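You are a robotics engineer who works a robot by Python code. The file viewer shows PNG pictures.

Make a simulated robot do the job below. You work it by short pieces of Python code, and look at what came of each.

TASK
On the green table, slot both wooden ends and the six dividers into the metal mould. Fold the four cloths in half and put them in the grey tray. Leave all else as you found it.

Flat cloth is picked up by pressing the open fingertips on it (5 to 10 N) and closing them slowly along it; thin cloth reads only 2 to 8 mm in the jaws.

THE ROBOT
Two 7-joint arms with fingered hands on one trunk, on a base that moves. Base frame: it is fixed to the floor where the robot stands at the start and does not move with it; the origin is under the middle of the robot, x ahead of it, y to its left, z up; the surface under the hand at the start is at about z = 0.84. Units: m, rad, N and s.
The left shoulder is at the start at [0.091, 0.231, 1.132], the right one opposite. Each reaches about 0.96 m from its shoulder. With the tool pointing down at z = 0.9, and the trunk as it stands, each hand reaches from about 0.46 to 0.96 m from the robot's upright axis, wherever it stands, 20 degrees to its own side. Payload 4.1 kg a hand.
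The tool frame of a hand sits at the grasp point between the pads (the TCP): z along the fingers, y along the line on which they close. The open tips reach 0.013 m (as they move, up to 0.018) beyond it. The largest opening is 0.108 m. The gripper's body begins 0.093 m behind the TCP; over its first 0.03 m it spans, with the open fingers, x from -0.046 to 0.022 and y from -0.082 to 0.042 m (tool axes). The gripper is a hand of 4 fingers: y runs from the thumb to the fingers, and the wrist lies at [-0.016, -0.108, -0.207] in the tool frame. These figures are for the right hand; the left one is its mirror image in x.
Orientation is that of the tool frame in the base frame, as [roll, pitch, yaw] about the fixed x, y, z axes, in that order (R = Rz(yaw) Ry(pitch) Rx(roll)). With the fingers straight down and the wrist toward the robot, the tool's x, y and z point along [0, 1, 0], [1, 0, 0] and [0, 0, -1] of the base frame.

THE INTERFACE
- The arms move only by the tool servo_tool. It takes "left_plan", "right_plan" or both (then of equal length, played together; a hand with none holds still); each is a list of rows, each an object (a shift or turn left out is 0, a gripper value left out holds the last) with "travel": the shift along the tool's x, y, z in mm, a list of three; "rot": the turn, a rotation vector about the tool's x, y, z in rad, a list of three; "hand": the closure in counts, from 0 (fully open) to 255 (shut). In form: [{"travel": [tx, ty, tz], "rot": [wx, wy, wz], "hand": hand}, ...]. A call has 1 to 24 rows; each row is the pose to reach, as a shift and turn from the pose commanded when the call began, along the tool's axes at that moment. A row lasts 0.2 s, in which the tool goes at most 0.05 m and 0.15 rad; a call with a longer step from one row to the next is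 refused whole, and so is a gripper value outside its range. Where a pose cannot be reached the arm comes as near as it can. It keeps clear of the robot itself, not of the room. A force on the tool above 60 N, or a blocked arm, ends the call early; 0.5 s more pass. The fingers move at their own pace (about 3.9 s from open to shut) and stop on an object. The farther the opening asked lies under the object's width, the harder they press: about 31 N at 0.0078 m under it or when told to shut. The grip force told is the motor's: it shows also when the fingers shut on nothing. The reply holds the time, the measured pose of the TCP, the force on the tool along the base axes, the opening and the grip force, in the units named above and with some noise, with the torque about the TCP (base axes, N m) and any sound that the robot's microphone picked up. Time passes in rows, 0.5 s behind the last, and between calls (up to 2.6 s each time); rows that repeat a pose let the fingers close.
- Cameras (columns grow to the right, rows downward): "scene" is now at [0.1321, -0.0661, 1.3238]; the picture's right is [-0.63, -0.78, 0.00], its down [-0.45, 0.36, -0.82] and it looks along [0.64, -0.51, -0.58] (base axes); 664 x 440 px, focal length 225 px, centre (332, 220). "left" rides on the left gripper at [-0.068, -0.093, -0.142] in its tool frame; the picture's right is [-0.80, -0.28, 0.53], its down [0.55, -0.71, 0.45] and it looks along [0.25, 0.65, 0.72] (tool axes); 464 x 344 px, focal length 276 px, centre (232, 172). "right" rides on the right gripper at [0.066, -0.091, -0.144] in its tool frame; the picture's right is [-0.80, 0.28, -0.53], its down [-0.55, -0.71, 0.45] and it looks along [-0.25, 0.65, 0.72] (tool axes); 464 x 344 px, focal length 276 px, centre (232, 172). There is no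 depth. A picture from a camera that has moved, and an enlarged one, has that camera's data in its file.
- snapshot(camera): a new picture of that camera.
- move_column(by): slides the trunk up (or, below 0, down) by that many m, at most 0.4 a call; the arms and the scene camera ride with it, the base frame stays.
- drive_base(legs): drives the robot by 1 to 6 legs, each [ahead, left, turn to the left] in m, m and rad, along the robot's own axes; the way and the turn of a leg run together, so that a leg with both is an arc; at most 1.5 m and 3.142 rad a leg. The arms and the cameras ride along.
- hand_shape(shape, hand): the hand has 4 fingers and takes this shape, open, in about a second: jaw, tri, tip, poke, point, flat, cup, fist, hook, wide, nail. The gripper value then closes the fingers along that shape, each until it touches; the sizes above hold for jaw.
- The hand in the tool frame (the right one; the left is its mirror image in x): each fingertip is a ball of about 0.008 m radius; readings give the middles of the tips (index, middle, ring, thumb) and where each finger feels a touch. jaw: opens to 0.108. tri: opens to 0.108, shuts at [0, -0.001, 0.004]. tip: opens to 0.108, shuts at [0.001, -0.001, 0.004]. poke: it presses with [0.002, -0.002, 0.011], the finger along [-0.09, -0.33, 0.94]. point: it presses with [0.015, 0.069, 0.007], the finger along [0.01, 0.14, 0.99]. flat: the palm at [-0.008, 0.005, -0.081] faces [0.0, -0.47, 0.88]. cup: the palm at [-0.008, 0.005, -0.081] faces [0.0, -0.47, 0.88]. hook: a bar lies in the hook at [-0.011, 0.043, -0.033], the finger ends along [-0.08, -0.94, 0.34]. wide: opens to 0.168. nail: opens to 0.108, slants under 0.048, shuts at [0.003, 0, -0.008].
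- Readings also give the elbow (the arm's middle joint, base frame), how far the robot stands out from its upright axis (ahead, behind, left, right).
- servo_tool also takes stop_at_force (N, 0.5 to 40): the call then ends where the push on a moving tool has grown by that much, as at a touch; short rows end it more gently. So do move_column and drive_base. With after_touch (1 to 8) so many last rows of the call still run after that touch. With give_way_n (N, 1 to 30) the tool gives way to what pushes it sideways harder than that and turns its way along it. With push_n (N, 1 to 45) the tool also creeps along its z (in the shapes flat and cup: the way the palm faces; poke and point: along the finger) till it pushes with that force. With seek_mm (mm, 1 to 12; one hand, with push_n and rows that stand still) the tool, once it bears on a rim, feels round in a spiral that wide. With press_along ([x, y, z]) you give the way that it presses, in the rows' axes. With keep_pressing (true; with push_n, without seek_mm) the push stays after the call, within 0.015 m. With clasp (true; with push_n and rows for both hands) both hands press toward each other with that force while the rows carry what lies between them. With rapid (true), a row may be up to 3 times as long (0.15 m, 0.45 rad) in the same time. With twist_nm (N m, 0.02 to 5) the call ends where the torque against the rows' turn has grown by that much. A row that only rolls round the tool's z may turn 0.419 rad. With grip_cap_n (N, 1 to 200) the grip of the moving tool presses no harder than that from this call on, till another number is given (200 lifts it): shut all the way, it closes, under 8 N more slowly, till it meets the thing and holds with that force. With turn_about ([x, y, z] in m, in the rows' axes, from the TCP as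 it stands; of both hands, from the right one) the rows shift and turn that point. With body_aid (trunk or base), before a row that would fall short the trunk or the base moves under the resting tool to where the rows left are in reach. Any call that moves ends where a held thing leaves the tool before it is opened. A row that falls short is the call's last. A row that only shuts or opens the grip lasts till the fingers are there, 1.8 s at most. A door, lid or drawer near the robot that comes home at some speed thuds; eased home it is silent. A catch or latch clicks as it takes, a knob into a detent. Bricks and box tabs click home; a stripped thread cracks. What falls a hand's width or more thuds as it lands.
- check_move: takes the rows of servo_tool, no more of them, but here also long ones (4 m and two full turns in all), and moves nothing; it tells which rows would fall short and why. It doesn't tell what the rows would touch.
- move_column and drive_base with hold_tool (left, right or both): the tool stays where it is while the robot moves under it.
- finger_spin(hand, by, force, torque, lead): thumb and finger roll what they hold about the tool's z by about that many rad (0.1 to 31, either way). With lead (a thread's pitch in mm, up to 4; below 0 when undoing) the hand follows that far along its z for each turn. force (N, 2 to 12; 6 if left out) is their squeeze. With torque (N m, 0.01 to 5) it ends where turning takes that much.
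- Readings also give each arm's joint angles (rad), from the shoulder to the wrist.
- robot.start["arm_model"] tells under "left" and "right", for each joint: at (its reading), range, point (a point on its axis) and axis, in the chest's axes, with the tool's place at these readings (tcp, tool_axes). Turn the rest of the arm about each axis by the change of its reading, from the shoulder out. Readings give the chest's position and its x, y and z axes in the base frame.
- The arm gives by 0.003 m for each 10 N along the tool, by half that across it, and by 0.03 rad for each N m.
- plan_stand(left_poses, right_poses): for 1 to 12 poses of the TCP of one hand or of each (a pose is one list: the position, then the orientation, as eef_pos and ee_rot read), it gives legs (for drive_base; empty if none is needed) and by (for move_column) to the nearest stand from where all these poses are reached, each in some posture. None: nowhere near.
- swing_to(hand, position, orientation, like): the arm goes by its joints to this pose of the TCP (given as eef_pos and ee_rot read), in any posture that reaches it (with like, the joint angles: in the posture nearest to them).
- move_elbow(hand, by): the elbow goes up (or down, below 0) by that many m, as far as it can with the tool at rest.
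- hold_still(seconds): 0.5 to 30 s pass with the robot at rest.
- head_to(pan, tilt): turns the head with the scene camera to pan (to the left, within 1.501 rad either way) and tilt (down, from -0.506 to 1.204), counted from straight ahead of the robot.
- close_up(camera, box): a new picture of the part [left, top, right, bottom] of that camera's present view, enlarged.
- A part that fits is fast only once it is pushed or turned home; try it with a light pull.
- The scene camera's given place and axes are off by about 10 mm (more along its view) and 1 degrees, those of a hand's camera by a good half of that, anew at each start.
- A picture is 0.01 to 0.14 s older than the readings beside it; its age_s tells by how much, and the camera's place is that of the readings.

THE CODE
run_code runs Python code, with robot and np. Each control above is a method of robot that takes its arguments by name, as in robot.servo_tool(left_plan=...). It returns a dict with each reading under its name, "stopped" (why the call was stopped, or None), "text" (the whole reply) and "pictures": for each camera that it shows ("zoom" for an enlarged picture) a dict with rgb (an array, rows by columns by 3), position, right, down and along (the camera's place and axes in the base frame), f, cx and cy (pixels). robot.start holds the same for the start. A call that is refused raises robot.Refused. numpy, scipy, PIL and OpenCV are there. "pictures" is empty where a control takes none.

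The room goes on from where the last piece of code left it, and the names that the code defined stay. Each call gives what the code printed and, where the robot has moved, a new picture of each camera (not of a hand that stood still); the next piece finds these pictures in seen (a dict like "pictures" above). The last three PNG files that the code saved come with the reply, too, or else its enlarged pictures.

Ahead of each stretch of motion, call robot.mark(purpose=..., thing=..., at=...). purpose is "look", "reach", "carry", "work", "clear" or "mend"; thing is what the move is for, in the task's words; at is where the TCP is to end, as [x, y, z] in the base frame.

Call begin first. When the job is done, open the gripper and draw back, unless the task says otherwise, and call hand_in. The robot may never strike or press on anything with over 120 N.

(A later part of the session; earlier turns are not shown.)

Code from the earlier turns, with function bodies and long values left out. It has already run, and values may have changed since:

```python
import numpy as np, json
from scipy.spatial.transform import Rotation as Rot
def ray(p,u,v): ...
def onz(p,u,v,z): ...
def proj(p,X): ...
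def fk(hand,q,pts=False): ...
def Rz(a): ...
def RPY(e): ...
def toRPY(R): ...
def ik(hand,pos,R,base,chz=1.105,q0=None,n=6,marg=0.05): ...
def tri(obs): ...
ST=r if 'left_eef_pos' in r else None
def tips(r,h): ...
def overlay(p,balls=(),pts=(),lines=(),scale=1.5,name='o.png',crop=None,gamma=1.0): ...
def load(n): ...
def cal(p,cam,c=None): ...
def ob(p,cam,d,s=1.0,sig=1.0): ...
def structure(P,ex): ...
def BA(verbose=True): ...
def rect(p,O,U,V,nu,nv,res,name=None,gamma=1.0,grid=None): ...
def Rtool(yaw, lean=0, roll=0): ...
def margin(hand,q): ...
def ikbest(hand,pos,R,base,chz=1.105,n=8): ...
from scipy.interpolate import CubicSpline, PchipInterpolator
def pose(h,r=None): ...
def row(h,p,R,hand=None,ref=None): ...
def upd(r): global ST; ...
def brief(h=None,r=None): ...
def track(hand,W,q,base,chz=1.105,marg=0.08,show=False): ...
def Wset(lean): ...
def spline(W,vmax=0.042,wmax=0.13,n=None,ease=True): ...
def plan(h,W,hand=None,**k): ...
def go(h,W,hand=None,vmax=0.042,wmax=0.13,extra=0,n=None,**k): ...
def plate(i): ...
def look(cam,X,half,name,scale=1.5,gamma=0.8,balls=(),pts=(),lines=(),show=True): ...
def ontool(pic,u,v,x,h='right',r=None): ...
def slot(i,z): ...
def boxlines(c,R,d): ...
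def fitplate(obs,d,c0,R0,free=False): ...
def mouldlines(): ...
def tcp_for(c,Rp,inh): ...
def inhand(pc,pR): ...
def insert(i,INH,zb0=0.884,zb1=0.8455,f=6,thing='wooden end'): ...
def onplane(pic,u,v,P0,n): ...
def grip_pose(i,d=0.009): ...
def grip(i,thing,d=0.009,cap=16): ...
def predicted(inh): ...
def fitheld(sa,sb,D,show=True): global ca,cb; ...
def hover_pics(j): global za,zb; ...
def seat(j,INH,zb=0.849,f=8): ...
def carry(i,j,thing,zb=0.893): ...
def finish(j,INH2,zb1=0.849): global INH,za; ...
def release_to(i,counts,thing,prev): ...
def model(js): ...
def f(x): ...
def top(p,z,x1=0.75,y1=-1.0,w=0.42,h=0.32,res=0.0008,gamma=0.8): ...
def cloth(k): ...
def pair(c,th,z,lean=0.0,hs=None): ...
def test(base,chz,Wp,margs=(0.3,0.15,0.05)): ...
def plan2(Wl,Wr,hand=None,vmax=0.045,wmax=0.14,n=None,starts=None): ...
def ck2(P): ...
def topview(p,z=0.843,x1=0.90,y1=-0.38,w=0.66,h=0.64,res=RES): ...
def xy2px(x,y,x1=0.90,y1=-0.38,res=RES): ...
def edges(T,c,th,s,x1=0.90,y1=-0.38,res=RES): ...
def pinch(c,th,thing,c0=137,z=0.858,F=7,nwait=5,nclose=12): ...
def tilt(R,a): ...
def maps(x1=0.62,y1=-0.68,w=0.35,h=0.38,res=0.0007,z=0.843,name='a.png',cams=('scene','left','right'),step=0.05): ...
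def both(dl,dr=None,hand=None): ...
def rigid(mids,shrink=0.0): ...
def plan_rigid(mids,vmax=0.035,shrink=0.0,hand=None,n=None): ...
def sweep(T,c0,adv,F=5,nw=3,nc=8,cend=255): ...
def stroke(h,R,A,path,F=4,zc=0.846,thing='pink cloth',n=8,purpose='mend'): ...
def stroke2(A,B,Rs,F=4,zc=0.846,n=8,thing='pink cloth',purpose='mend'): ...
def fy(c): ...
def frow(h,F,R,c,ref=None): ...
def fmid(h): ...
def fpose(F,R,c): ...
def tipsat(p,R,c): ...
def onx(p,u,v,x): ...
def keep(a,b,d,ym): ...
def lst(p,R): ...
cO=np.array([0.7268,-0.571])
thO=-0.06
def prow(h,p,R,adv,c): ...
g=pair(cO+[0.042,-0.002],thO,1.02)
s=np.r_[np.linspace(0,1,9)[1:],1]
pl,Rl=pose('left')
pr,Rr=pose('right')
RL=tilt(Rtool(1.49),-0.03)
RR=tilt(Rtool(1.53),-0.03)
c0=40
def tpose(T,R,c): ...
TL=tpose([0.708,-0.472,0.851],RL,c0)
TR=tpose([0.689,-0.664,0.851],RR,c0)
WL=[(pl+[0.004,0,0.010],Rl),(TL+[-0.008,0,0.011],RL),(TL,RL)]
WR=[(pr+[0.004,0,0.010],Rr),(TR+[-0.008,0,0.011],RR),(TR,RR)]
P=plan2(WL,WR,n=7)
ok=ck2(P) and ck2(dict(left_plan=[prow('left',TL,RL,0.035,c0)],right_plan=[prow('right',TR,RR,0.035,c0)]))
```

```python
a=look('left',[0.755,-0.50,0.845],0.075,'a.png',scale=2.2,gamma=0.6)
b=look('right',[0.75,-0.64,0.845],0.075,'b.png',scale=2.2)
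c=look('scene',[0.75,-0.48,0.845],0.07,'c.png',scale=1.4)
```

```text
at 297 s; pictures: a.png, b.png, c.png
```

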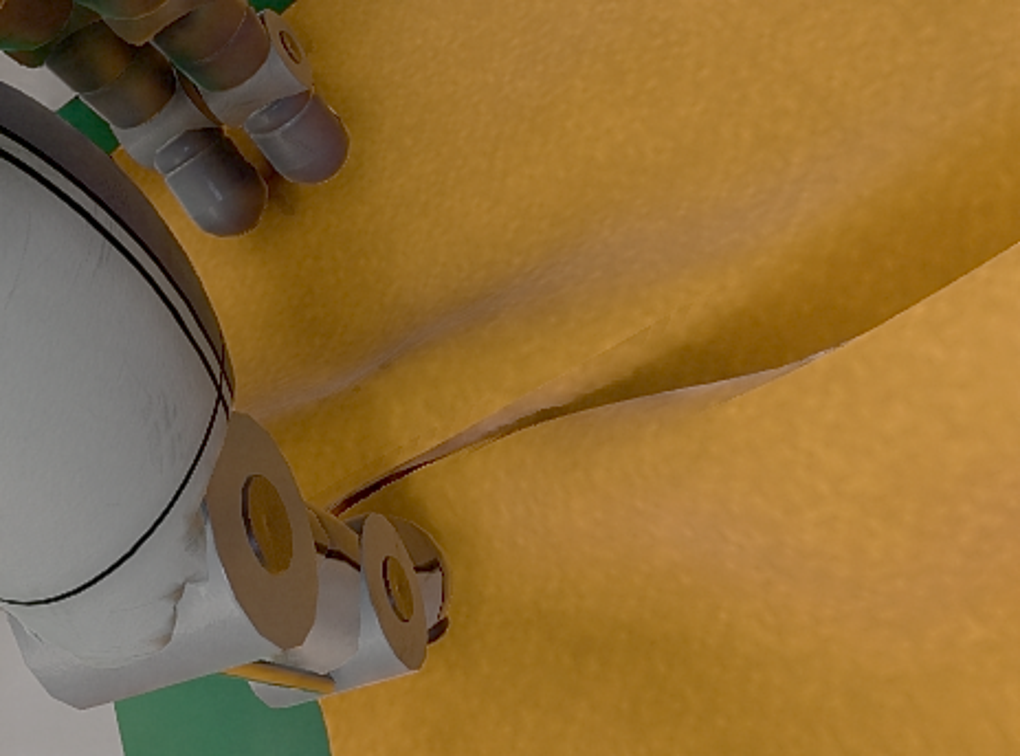

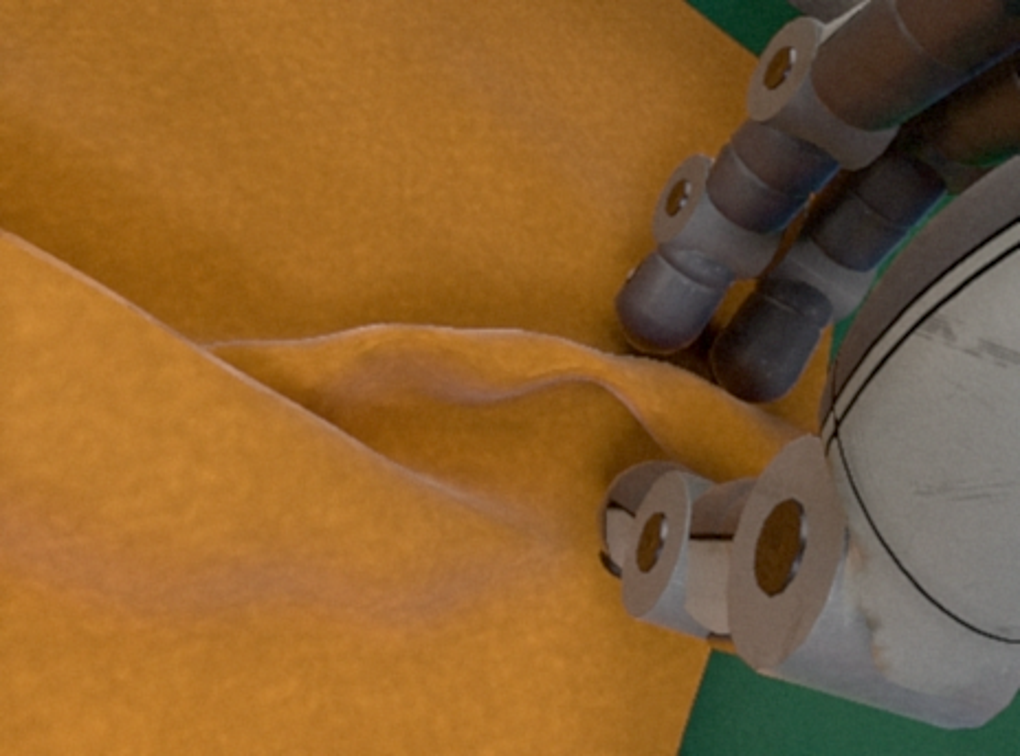

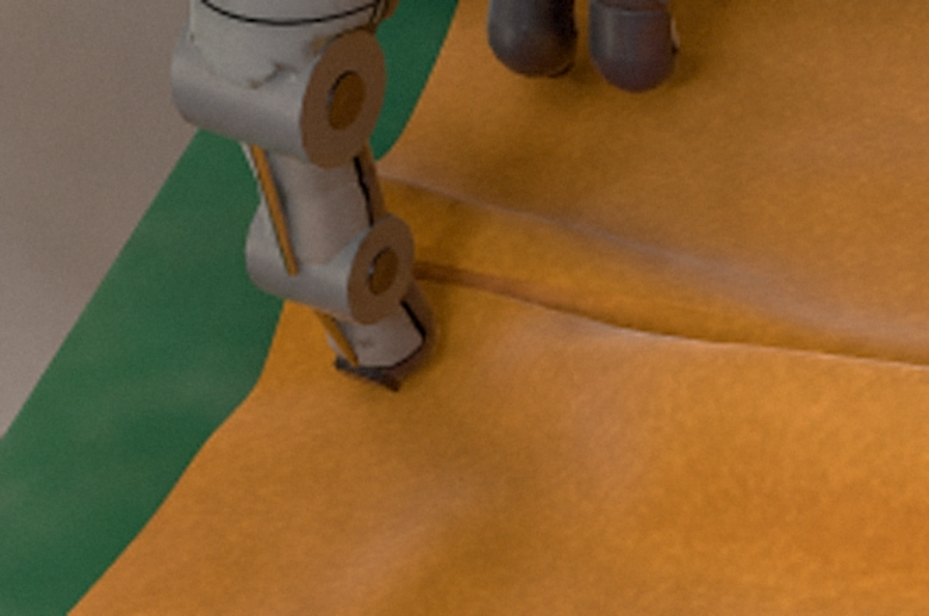

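```python
pr,Rr=pose('right')
robot.mark(purpose='work',thing='orange cloth',at=list(pr))
sweep({'right':(pr,tilt(Rtool(1.531),-0.016))},205,-0.002,F=4,nw=1,nc=3)
pl,Rl=pose('left'); pr,Rr=pose('right')
D=np.array([2,5,9,15,22,29,35,38])/38
P=dict(right_plan=[row('right',pr+np.array([-0.008,0,0.038])*d,Rr) for d in D],
       left_plan=[row('left',pl+np.array([-0.022*max(0,(d-0.25)/0.75),0,0.012*min(1,d*4)]),Rl) for d in D])
robot.mark(purpose='work',thing='orange cloth',at=list(pr+[-0.008,0,0.038]))
r=upd(robot.servo_tool(**P)); brief()
for h in('left','right'): print(tips(ST,h))
maps(0.89,-0.40,.34,.33,.0008,step=0.02)
z=look('scene',[0.73,-0.57,0.86],0.18,'b.png',scale=1.6)
a=look('left',[0.755,-0.52,0.85],0.10,'c.png',scale=2,gamma=0.7)
```

```text
left t 299.4 pos [0.7761, -0.4774, 0.8533] rot [3.114, 0.0, 1.489] F [1.0, -1.7, 3.9] w 0.0589 grip 0.2 q [1.232, 1.094, -1.513, 1.175, -1.689, 0.557, -2.745]
right t 299.4 pos [0.7574, -0.6671, 0.8531] rot [3.126, 0.0, 1.531] F [1.7, -0.7, 3.5] w 0.002 grip 13.9 q [1.618, 0.01, -1.721, 0.635, -1.876, 0.944, -1.915]
   left_mean force : [0.96, -1.74, 3.48]
   left_touch : [None, None, None, [0.0, -0.0427, 0.0131]]
   right_mean force : [1.68, -0.83, 4.31]
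   right joints allow a turn about the tool's z of : [0.349, -0.698]
[[ 0.7625 -0.6584  0.8491]
 [ 0.7626 -0.6767  0.8495]
 [ 0.7498 -0.694   0.9244]
 [ 0.7494 -0.6667  0.8513]]
left t 301.7 pos [0.7544, -0.4764, 0.8633] rot [3.11, 0.0, 1.487] F [1.2, -0.2, -0.3] w 0.0592 grip 0.0 q [1.248, 1.159, -1.524, 1.292, -1.759, 0.567, -2.648]
right t 301.7 pos [0.7486, -0.6663, 0.8885] rot [3.129, 0.002, 1.532] F [-1.0, 0.2, -1.9] w 0.0012 grip 14.1 q [1.682, 0.068, -1.71, 0.75, -1.859, 0.995, -1.873]
   left joints allow a turn about the tool's z of : [0.0, -0.698]
   right joints allow a turn about the tool's z of : [0.349, -0.698]
[[ 0.791  -0.4883  0.8605]
 [ 0.7921 -0.4704  0.8602]
 [ 0.7475 -0.4496  0.9227]
 [ 0.717  -0.4692  0.8586]]
[[ 0.7537 -0.6576  0.8844]
 [ 0.7514 -0.6766  0.8847]
 [ 0.7413 -0.6931  0.9599]
 [ 0.7406 -0.6659  0.8867]]
at 302 s; pictures: scene, right, left, a.png, b.png, c.png
```

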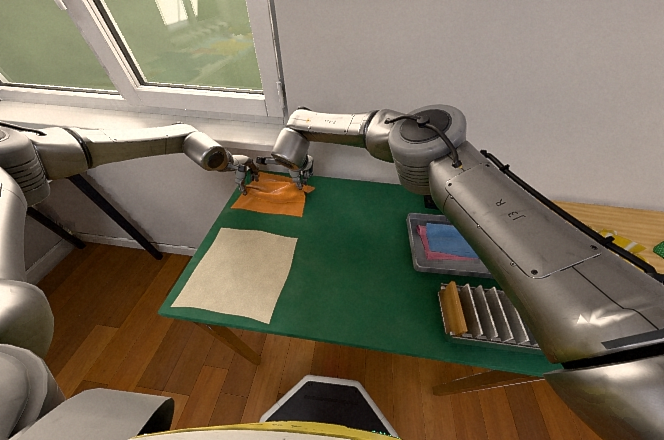

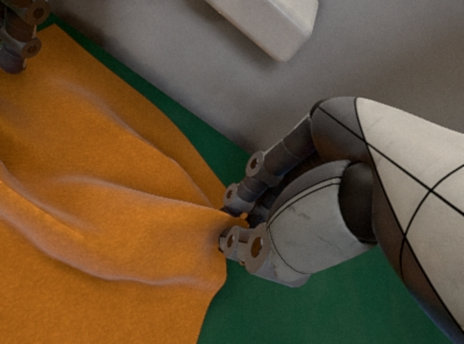

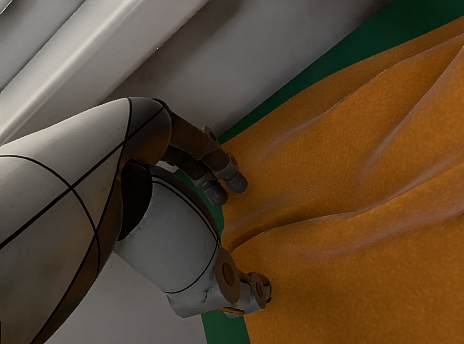

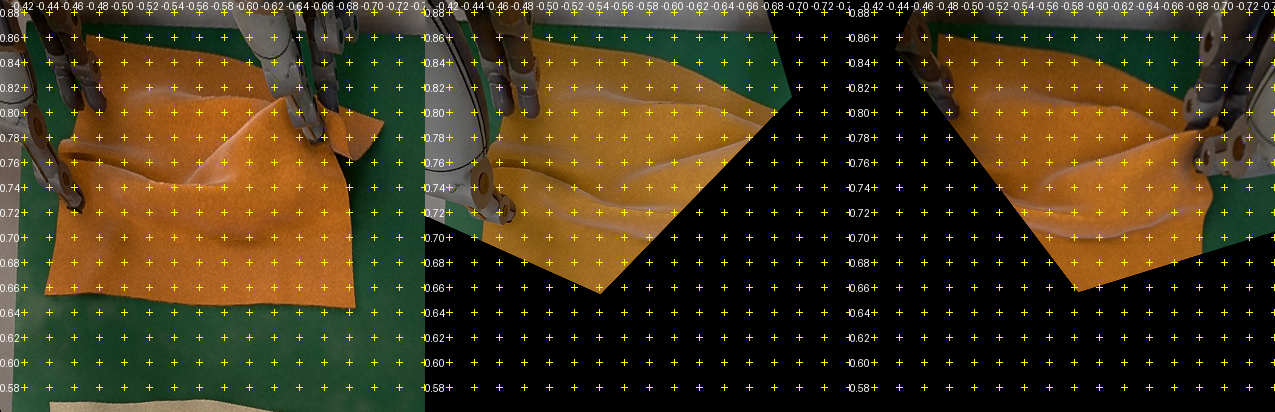

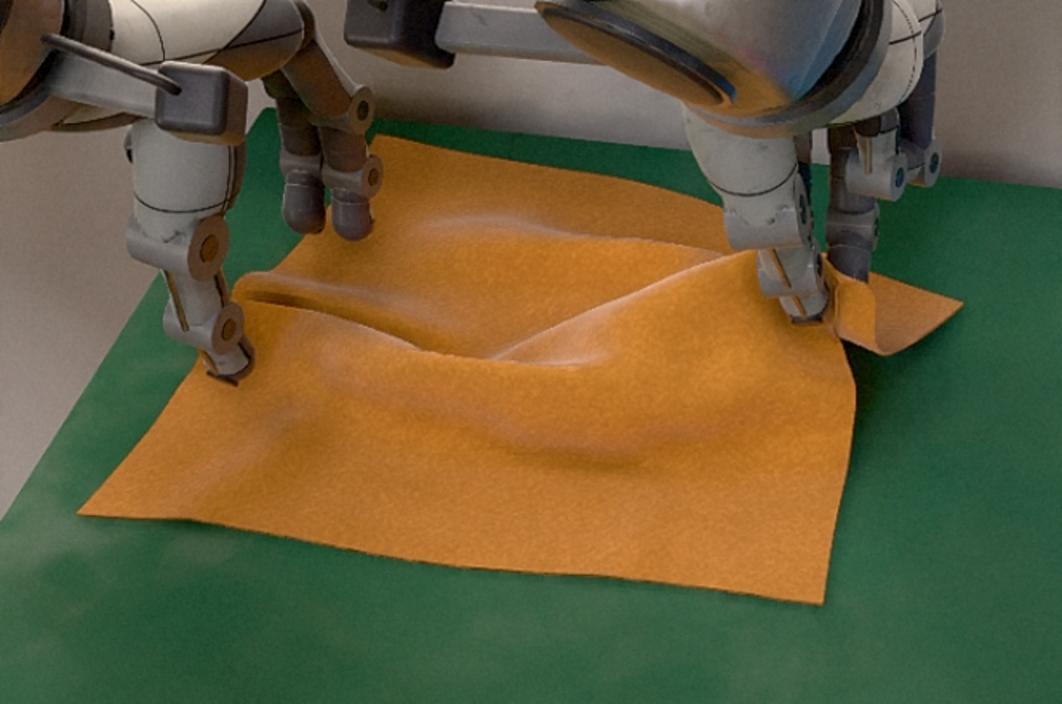

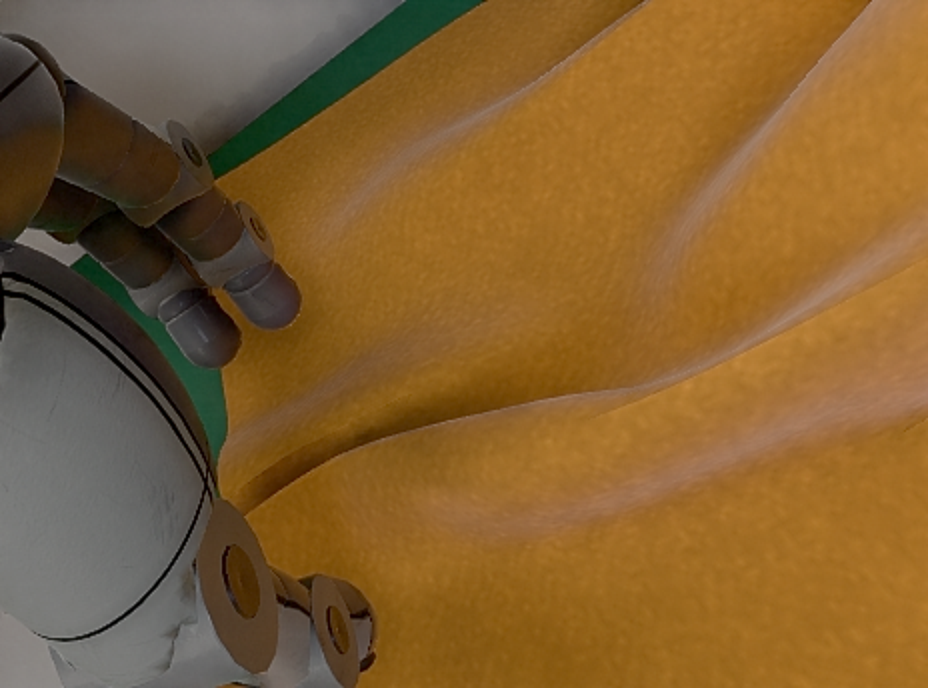

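```python
pl,Rl=pose('left')
RL=tilt(Rtool(1.50),-0.03); c0=185
TL=tpose([0.749,-0.479,0.851],RL,c0); print(TL)
S=spline([(pl,Rl),(TL+[0,0,0.014],RL),(TL,RL)],n=6)
rows=[row('left',s[0],s[1],c) for s,c in zip(S,[140,165,c0,c0,c0,c0])]
robot.mark(purpose='reach',thing='orange cloth',at=list(TL))
r=upd(robot.servo_tool(left_plan=rows)); brief('left'); print(tips(ST,'left'))
a=look('left',[0.765,-0.50,0.85],0.07,'c.png',scale=2,gamma=0.7)
c=look('scene',[0.76,-0.48,0.845],0.07,'b.png',scale=1.4)
```

```text
[ 0.7715 -0.4806  0.8542]
left t 303.4 pos [0.7711, -0.4809, 0.8545] rot [3.114, 0.003, 1.506] F [1.1, 0.2, 0.7] w 0.0296 grip 0.1 q [1.241, 1.105, -1.517, 1.213, -1.738, 0.569, -2.669]
   left joints allow a turn about the tool's z of : [0.0, -2.094]
[[ 0.7907 -0.4914  0.8504]
 [ 0.7926 -0.4728  0.8509]
 [ 0.7629 -0.4526  0.9138]
 [ 0.751  -0.4798  0.8511]]
at 303 s; pictures: scene, left, c.png, b.png
```

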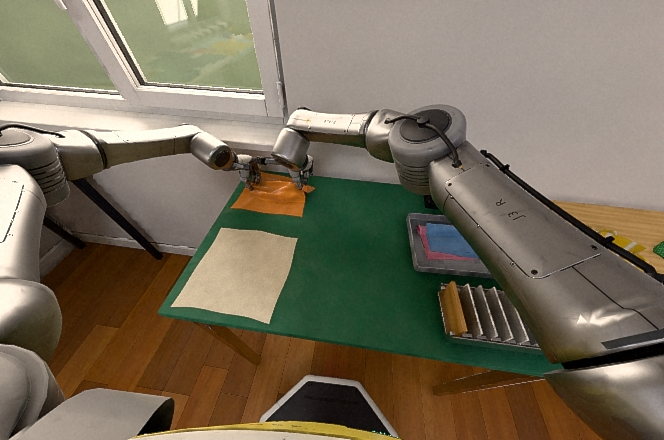

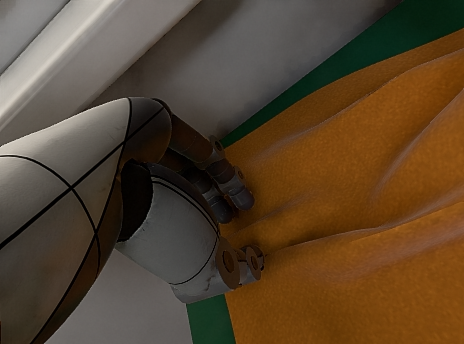

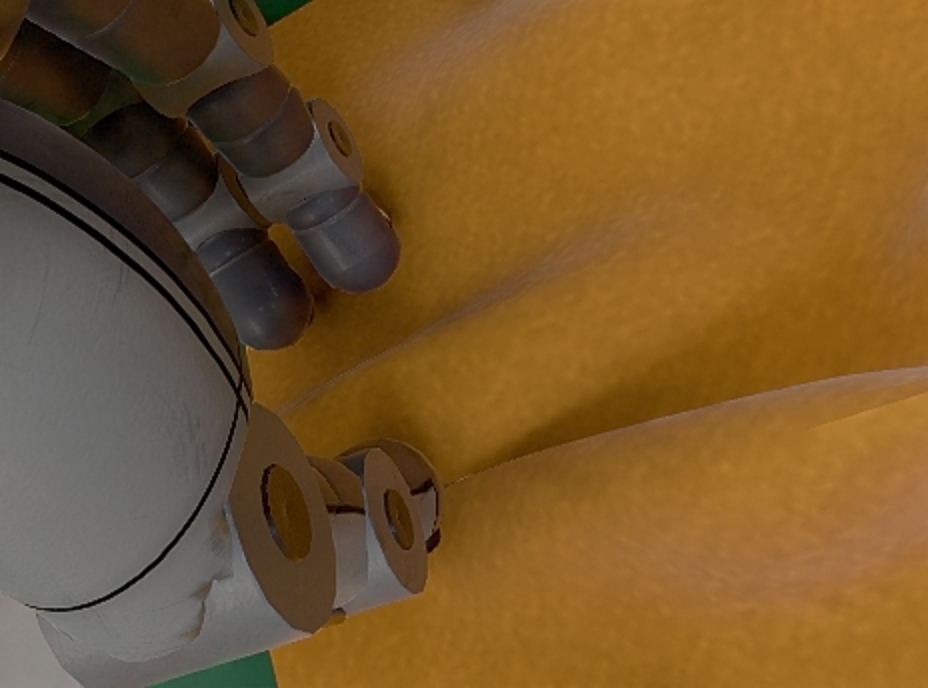

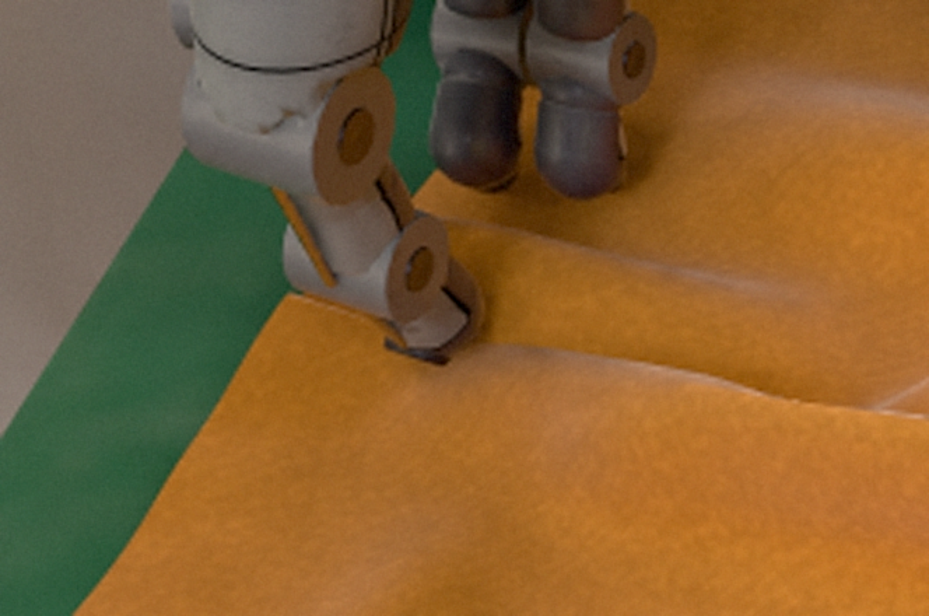

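```python
pl,Rl=pose('left')
robot.mark(purpose='work',thing='orange cloth',at=list(pl+[0.005,0,-0.002]))
sweep({'left':(pl-[0,0,0.001],Rl)},185,0.005,F=5,nw=3,nc=5)
a=look('left',[0.775,-0.50,0.85],0.07,'c.png',scale=2,gamma=0.7)
c=look('scene',[0.77,-0.48,0.845],0.07,'b.png',scale=1.4)
```

```text
left t 306.0 pos [0.7773, -0.4822, 0.8543] rot [3.114, 0.005, 1.506] F [0.8, -1.5, 5.8] w 0.0 grip 8.2 q [1.237, 1.087, -1.51, 1.18, -1.717, 0.569, -2.7]
right t 306.0 pos [0.7482, -0.6666, 0.8886] rot [3.129, 0.002, 1.531] F [-1.3, -0.2, -0.8] w 0.0012 grip 14.2 q [1.681, 0.065, -1.709, 0.745, -1.859, 0.995, -1.876]
   left_mean force : [-0.55, -0.67, 6.51]
   right_mean force : [-1.3, -0.07, -0.85]
   left joints allow a turn about the tool's z of : [0.0, -2.094]
[[ 0.7801 -0.4929  0.8495]
 [ 0.782  -0.4731  0.8496]
 [ 0.7704 -0.4545  0.9138]
 [ 0.764  -0.4813  0.85  ]]
at 306 s; pictures: scene, left, c.png, b.png
```

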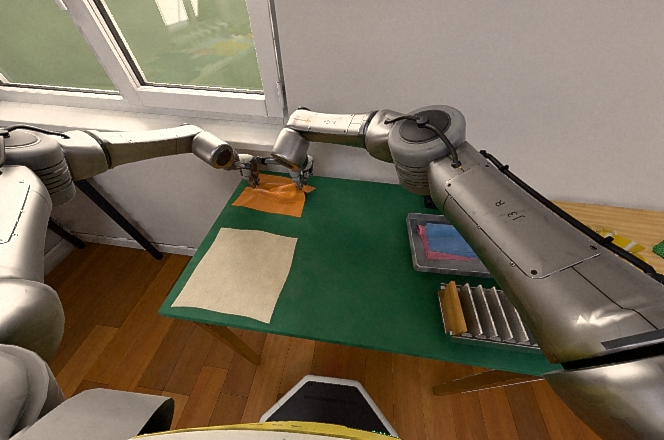

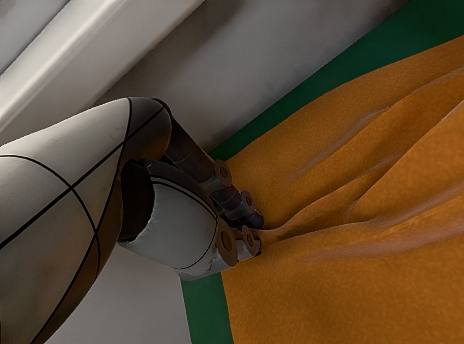

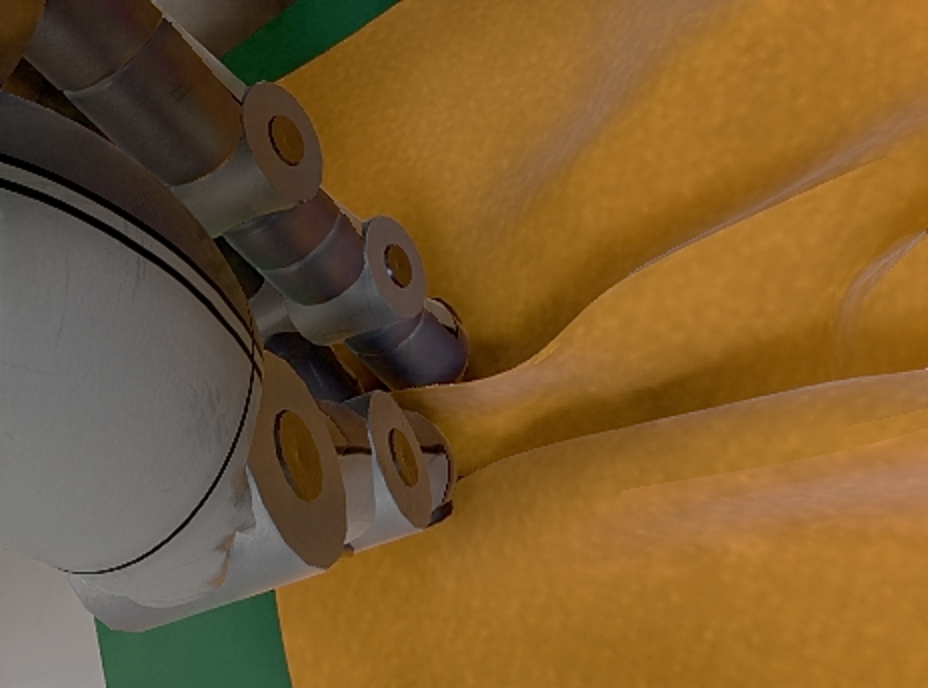

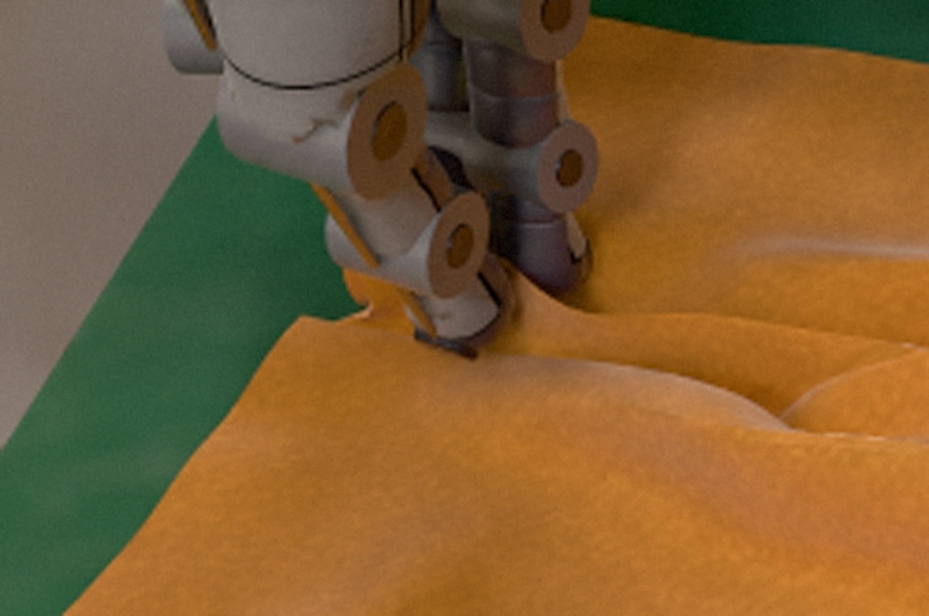

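```python
pl,Rl=pose('left'); pr,Rr=pose('right')
RL=tilt(Rtool(1.52),-0.03); RR=tilt(Rtool(1.57),-0.016)
Z=np.array([0.856,0.858,0.863,0.871,0.882,0.896,0.912,0.93,0.95,0.97,0.99,1.008,1.022,1.03])
u=(Z-Z[0])/(Z[-1]-Z[0])
Lr=[];Rr_rows=[]
for z_,x in zip(Z,u):
    a=np.array([0.7773+(0.705-0.7773)*x**0.8,-0.4822+(-0.490+0.4822)*x,z_])
    zr=0.8886+(1.03-0.8886)*max(0,(x-0.12)/0.88)
    b=np.array([0.7482+(0.700-0.7482)*max(0,(x-0.12)/0.88),0,zr])
    d=0.1895+0.002*x
    b[1]=a[1]-np.sqrt(d*d-(a[0]-b[0])**2-(a[2]-b[2])**2)
    Ri=lambda A,B: (Rot.from_rotvec(x*Rot.from_matrix(B@A.T).as_rotvec())*Rot.from_matrix(A)).as_matrix()
    Lr.append(row('left',a,Ri(Rl,RL),255)); Rr_rows.append(row('right',b,Ri(Rr,RR),255))
P=dict(left_plan=Lr,right_plan=Rr_rows)
if ck2(P):
    robot.mark(purpose='work',thing='orange cloth',at=[0.70,-0.68,1.03])
    r=upd(robot.servo_tool(**P)); brief()
    z=look('scene',[0.70,-0.585,0.95],0.22,'a.png',scale=1.5)
```

```text
14 ['every row is in reach']
left t 309.8 pos [0.703, -0.49, 1.0268] rot [3.112, -0.005, 1.515] F [1.0, 0.7, 0.5] w 0.0 grip 14.5 q [1.459, 1.379, -1.44, 1.593, -1.73, 0.864, -2.545]
right t 309.8 pos [0.7002, -0.6813, 1.0304] rot [3.122, 0.002, 1.566] F [-0.1, -0.5, -0.9] w 0.0012 grip 14.4 q [1.902, 0.291, -1.641, 1.124, -1.777, 1.148, -1.799]
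   left joints allow a turn about the tool's z of : [0.175, -5.76]
   right joints allow a turn about the tool's z of : [0.873, -0.873]
at 310 s; pictures: scene, right, left, a.png
```

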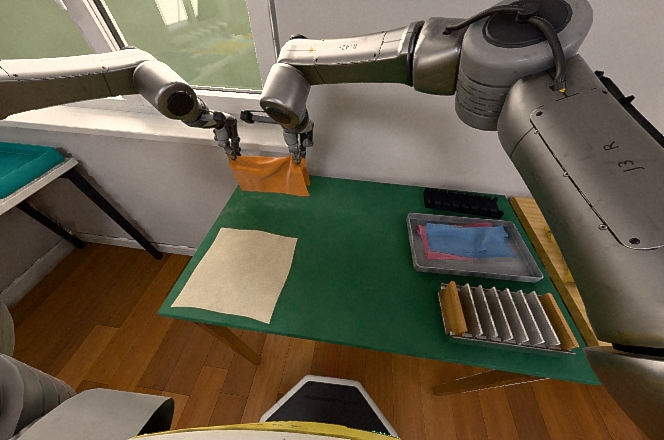

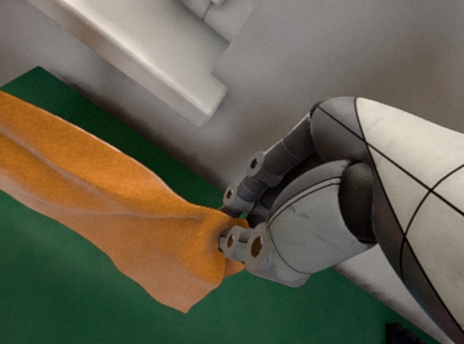

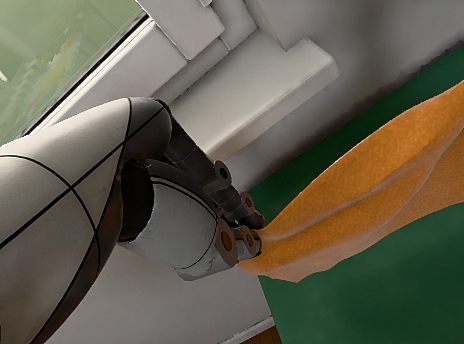

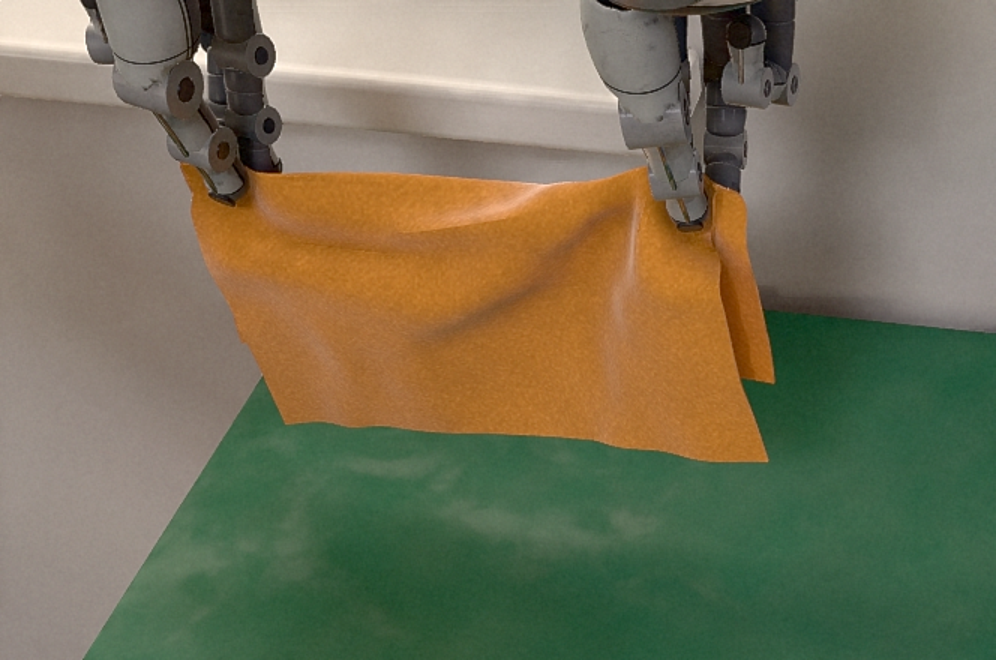

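```python
zc=cal(z,'scene'); L=cal(seen['left'],'left'); Rc=cal(seen['right'],'right')
X,e=tri([(zc,286/1.5,423/1.5),(L,298,281)]); print('NL',X,e,X-pose('left')[0])
X,e=tri([(zc,768/1.5,461/1.5),(Rc,186,313)]); print('NR',X,e,X-pose('right')[0])
for x in (0.69,0.70,0.71,0.72): print(x,'FR',onx(zc,775/1.5,382/1.5,x)-pose('right')[0],'FL',onx(zc,240/1.5,340/1.5,x)-pose('left')[0])
a=look('left',[0.70,-0.50,0.96],0.09,'b.png',scale=2,gamma=0.7)
c=look('scene',[0.70,-0.47,0.96],0.10,'c.png',scale=1.4)
```

```text
NL [ 0.7049 -0.469   0.8793] [np.float64(0.0015), np.float64(0.0015)] [ 0.0019  0.021  -0.1475]
NR [ 0.6678 -0.7096  0.9166] [np.float64(0.0012), np.float64(0.0012)] [-0.0324 -0.0283 -0.1138]
0.69 FR [-0.0102 -0.0282 -0.0886] FL [-0.013   0.0202 -0.0858]
0.7 FR [-0.0002 -0.026  -0.0972] FL [-0.003   0.0268 -0.0945]
0.71 FR [ 0.0098 -0.0239 -0.1058] FL [ 0.007   0.0334 -0.1031]
0.72 FR [ 0.0198 -0.0218 -0.1145] FL [ 0.017   0.04   -0.1118]
at 311 s; pictures: b.png, c.png
```

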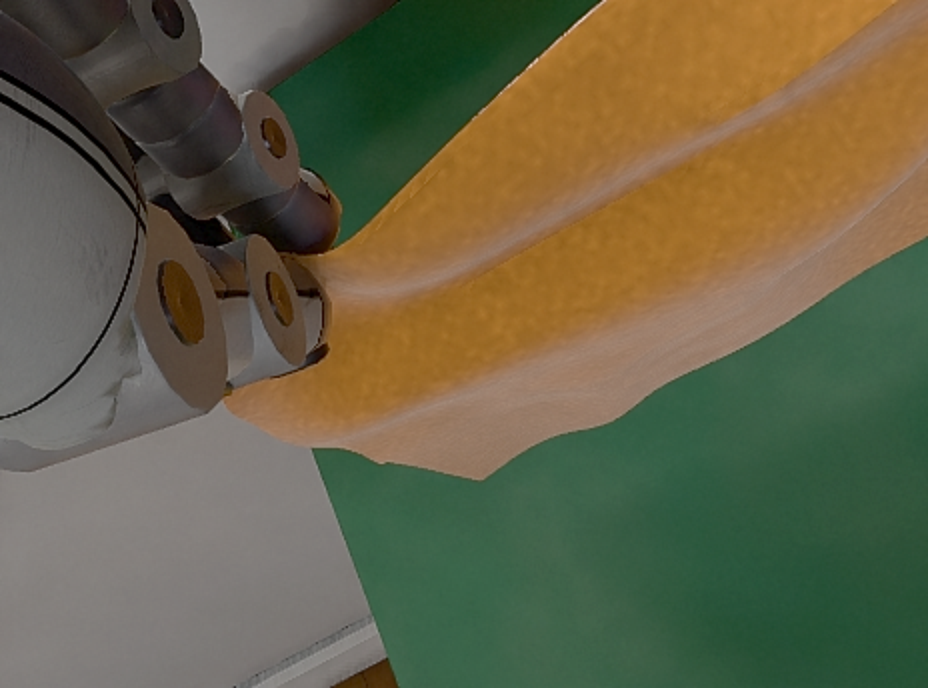

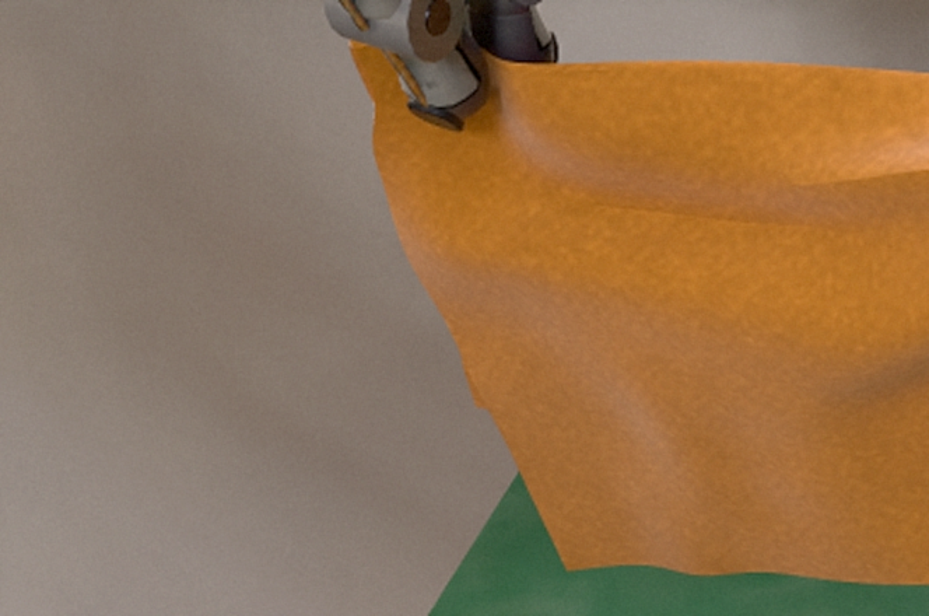

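```python
z_before=zc; pl0,Rl=pose('left'); pr0,Rr=pose('right')
RL=tilt(Rtool(1.53),-0.08); RR=tilt(Rtool(1.59),-0.15); D0=0.1915
def RI(A,B,x): return (Rot.from_rotvec(x*Rot.from_matrix(B@A.T).as_rotvec())*Rot.from_matrix(A)).as_matrix()
A=[keep((0.692,1.048),(0.692,1.045),D0,-0.76),keep((0.675,1.055),(0.685,1.04),D0,-1.02),keep((0.662,1.045),(0.678,1.02),D0,-1.17),keep((0.658,1.028),(0.675,0.998),D0,-1.195)]
us=[0.25,0.65,0.95,1]
P=plan2([(a,RI(Rl,RL,u)) for (a,b),u in zip(A,us)],[(b,RI(Rr,RR,u)) for (a,b),u in zip(A,us)],vmax=0.034)
# later poses
for q in [((0.606,0.985),(0.61,0.963)),((0.55,0.882),(0.55,0.882))]:
    a,b=keep(*q,D0,-1.195); ck2(dict(left_plan=[row('left',a,RL)],right_plan=[row('right',b,RR)]))
# spacing along the way
pl_=np.array([pl0+Rl@np.array(q['travel'])/1000 for q in P['left_plan']]); pr_=np.array([pr0+Rr@np.array(q['travel'])/1000 for q in P['right_plan']])
print(np.linalg.norm(pl_-pr_,axis=1))
ck2(P)
```

```text
1 ['every row is in reach']
1 ['every row is in reach']
[0.1914 0.1916 0.1917 0.1918 0.192  0.1921 0.1922 0.1923 0.1924 0.1926
 0.1927 0.1929 0.1931 0.1933 0.1935 0.1937 0.1938 0.1938 0.1927 0.1915]
20 ['every row is in reach']
at 311 s; pictures: scene
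```

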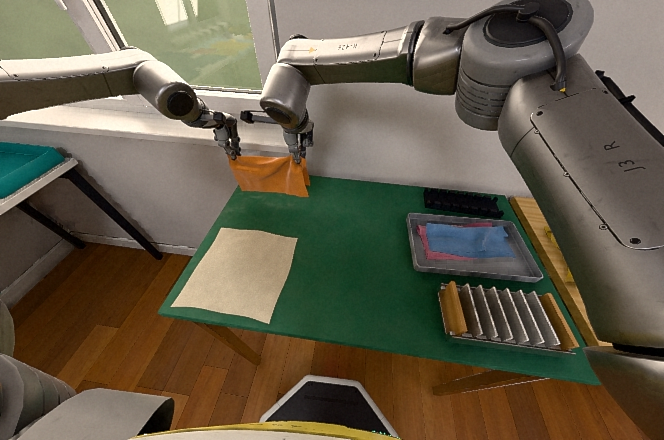

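```python
def plan_pair(W,RLe=None,RRe=None,d=None,vmax=0.034,n=None,hand=None):
    """W: list of (xl,zl,xr,zr,ymid); spacing held at d"""
    pl,Rl=pose('left'); pr,Rr=pose('right'); d0=np.linalg.norm(pl-pr); d=d or d0
    RLe=Rl if RLe is None else RLe; RRe=Rr if RRe is None else RRe
    Q=np.array([[pl[0],pl[2],pr[0],pr[2],(pl[1]+pr[1])/2]]+[list(w) for w in W])
    seg=lambda D:np.maximum(np.linalg.norm(D[:,[0,1,4]],axis=1),np.linalg.norm(D[:,[2,3,4]],axis=1))
    T=np.r_[0,np.cumsum(seg(np.diff(Q,axis=0)))]; f=PchipInterpolator(T,Q)
    tt=np.linspace(0,T[-1],400); s=np.r_[0,np.cumsum(seg(np.diff(f(tt),axis=0))+1e-9)]
    N=n or int(np.ceil(s[-1]/vmax+1)); w=np.ones(N); w[0]=w[-1]=0.5
    out=dict(left_plan=[],right_plan=[])
    for u in np.cumsum(w)/w.sum():
        q=f(np.interp(u*s[-1],s,tt)); a,b=keep(q[:2],q[2:4],d0+(d-d0)*u,q[4])
        out['left_plan'].append(row('left',a,RI(Rl,RLe,u),hand)); out['right_plan'].append(row('right',b,RI(Rr,RRe,u),hand))
    return out
P=plan_pair([(0.692,1.048,0.692,1.045,-0.76),(0.675,1.055,0.685,1.04,-1.02),(0.662,1.045,0.678,1.02,-1.17),(0.658,1.028,0.675,0.998,-1.195)],RL,RR,D0)
if ck2(P):
    robot.mark(purpose='carry',thing='orange cloth',at=[0.675,-1.289,0.998])
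    r=upd(robot.servo_tool(**P)); brief()
    z=look('scene',[0.62,-1.2,0.92],0.22,'a.png',scale=1.5)
```

```text
20 ['every row is in reach']
left t 316.8 pos [0.6606, -1.1011, 1.028] rot [3.056, 0.002, 1.529] F [0.1, -0.1, -1.7] w 0.0 grip 13.9 q [1.854, 0.045, -1.414, 0.963, -2.016, 1.29, -1.785]
right t 316.8 pos [0.6756, -1.2893, 0.9958] rot [2.991, -0.002, 1.59] F [0.3, -0.8, 1.0] w 0.0009 grip 14.0 q [1.613, 1.573, -1.874, 1.623, -1.66, 0.463, -2.625]
   left joints allow a turn about the tool's z of : [0.873, -0.175]
   right joints allow a turn about the tool's z of : [0.698, 0.0]
at 317 s; pictures: scene, right, left, a.png
```

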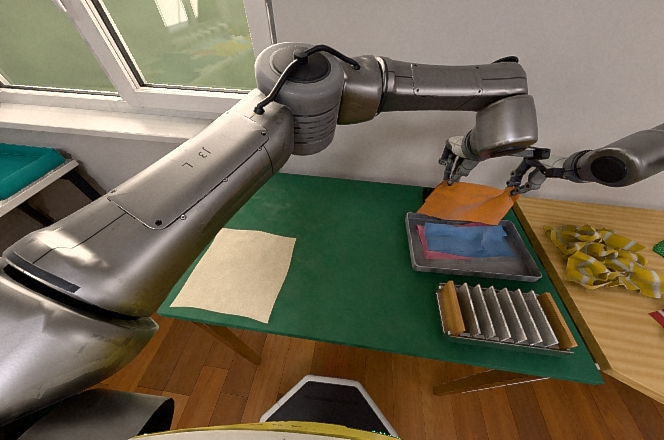

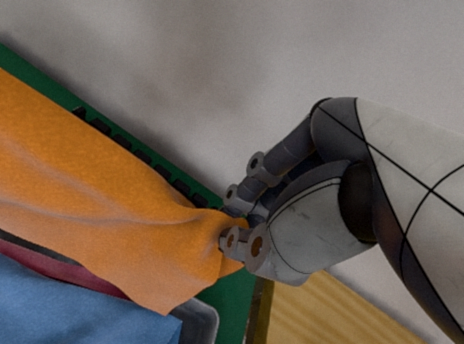

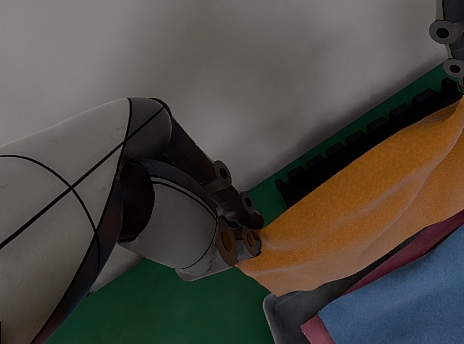

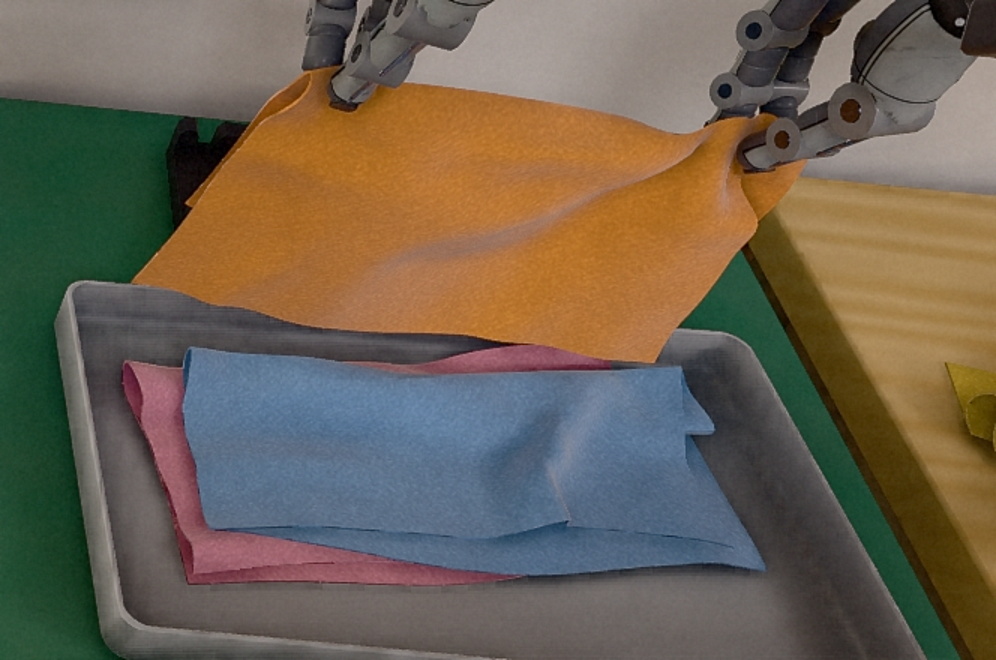

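```python
zc2=cal(z,'scene'); L=cal(seen['left'],'left'); Rc=cal(seen['right'],'right'); s=1.5
X,e=tri([(zc2,133/s,283/s),(L,278,297)]); print('NL',X,e,X-pose('left')[0])
X,e=tri([(zc2,657/s,362/s),(Rc,165,315)]); print('NR',X,e,X-pose('right')[0])
zb=dict(z_before); zb['position']=np.array(zb['position'])+(pose('left')[0]-pl0)
X,e=tri([(zb,240/s,340/s),(zc2,187/s,205/s)]); print('FL',X,e,X-pose('left')[0])
X,e=tri([(zc2,188/s,349/s),(L,318,313)]); print('blue crest L',X,e)
X,e=tri([(zc2,682/s,367/s),(Rc,182,321)]); print('blue crest R',X,e)
for u,v in [(230,307),(320,328),(400,333),(480,337),(560,348)]: print(onz(zc2,u/s,v/s,0.88))
```

```text
NL [ 0.6661 -1.0566  0.8842] [np.float64(0.0), np.float64(0.0)] [ 0.0055  0.0445 -0.1438]
NR [ 0.6516 -1.3029  0.875 ] [np.float64(0.0008), np.float64(0.0008)] [-0.024  -0.0136 -0.1208]
FL [ 0.6699 -1.0682  0.9286] [np.float64(0.0043), np.float64(0.0043)] [ 0.0093  0.0329 -0.0994]
blue crest L [ 0.6396 -1.0839  0.8683] [np.float64(0.0005), np.float64(0.0005)]
blue crest R [ 0.6575 -1.3227  0.8659] [np.float64(0.0001), np.float64(0.0001)]
[ 0.6592 -1.1032  0.88  ]
[ 0.6502 -1.144   0.88  ]
[ 0.6513 -1.1818  0.88  ]
[ 0.653  -1.2196  0.88  ]
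[ 0.6501 -1.2558  0.88  ]
at 317 s; pictures: none, as the robot has not moved
```

```python
ym=-1.207
P=plan_pair([(0.648,1.011,0.674,0.987,-1.205),(0.622,0.996,0.642,0.974,ym),(0.604,0.982,0.615,0.966,ym),(0.618,0.969,0.627,0.962,ym),(0.636,0.961,0.642,0.960,ym)],d=D0,vmax=0.012)
if ck2(P):
    robot.mark(purpose='carry',thing='orange cloth',at=[0.642,-1.302,0.96])
    r=upd(robot.servo_tool(**P)); brief()
    z=look('scene',[0.61,-1.2,0.89],0.2,'a.png',scale=1.7)
    a=look('scene',[0.63,-1.08,0.89],0.08,'b.png',scale=1.3)
```

```text
12 ['every row is in reach']
left t 320.1 pos [0.6354, -1.1109, 0.9607] rot [3.058, 0.0, 1.529] F [1.5, 0.0, -1.7] w 0.0 grip 13.9 q [1.794, -0.016, -1.487, 1.002, -2.072, 1.26, -1.662]
right t 320.1 pos [0.6415, -1.303, 0.9598] rot [2.993, -0.002, 1.59] F [-0.6, -0.2, 1.2] w 0.0009 grip 14.0 q [1.536, 1.63, -1.871, 1.7, -1.784, 0.401, -2.536]
   left joints allow a turn about the tool's z of : [0.873, -0.175]
   right joints allow a turn about the tool's z of : [0.0, 0.0]
at 320 s; pictures: scene, right, left, a.png, b.png
```

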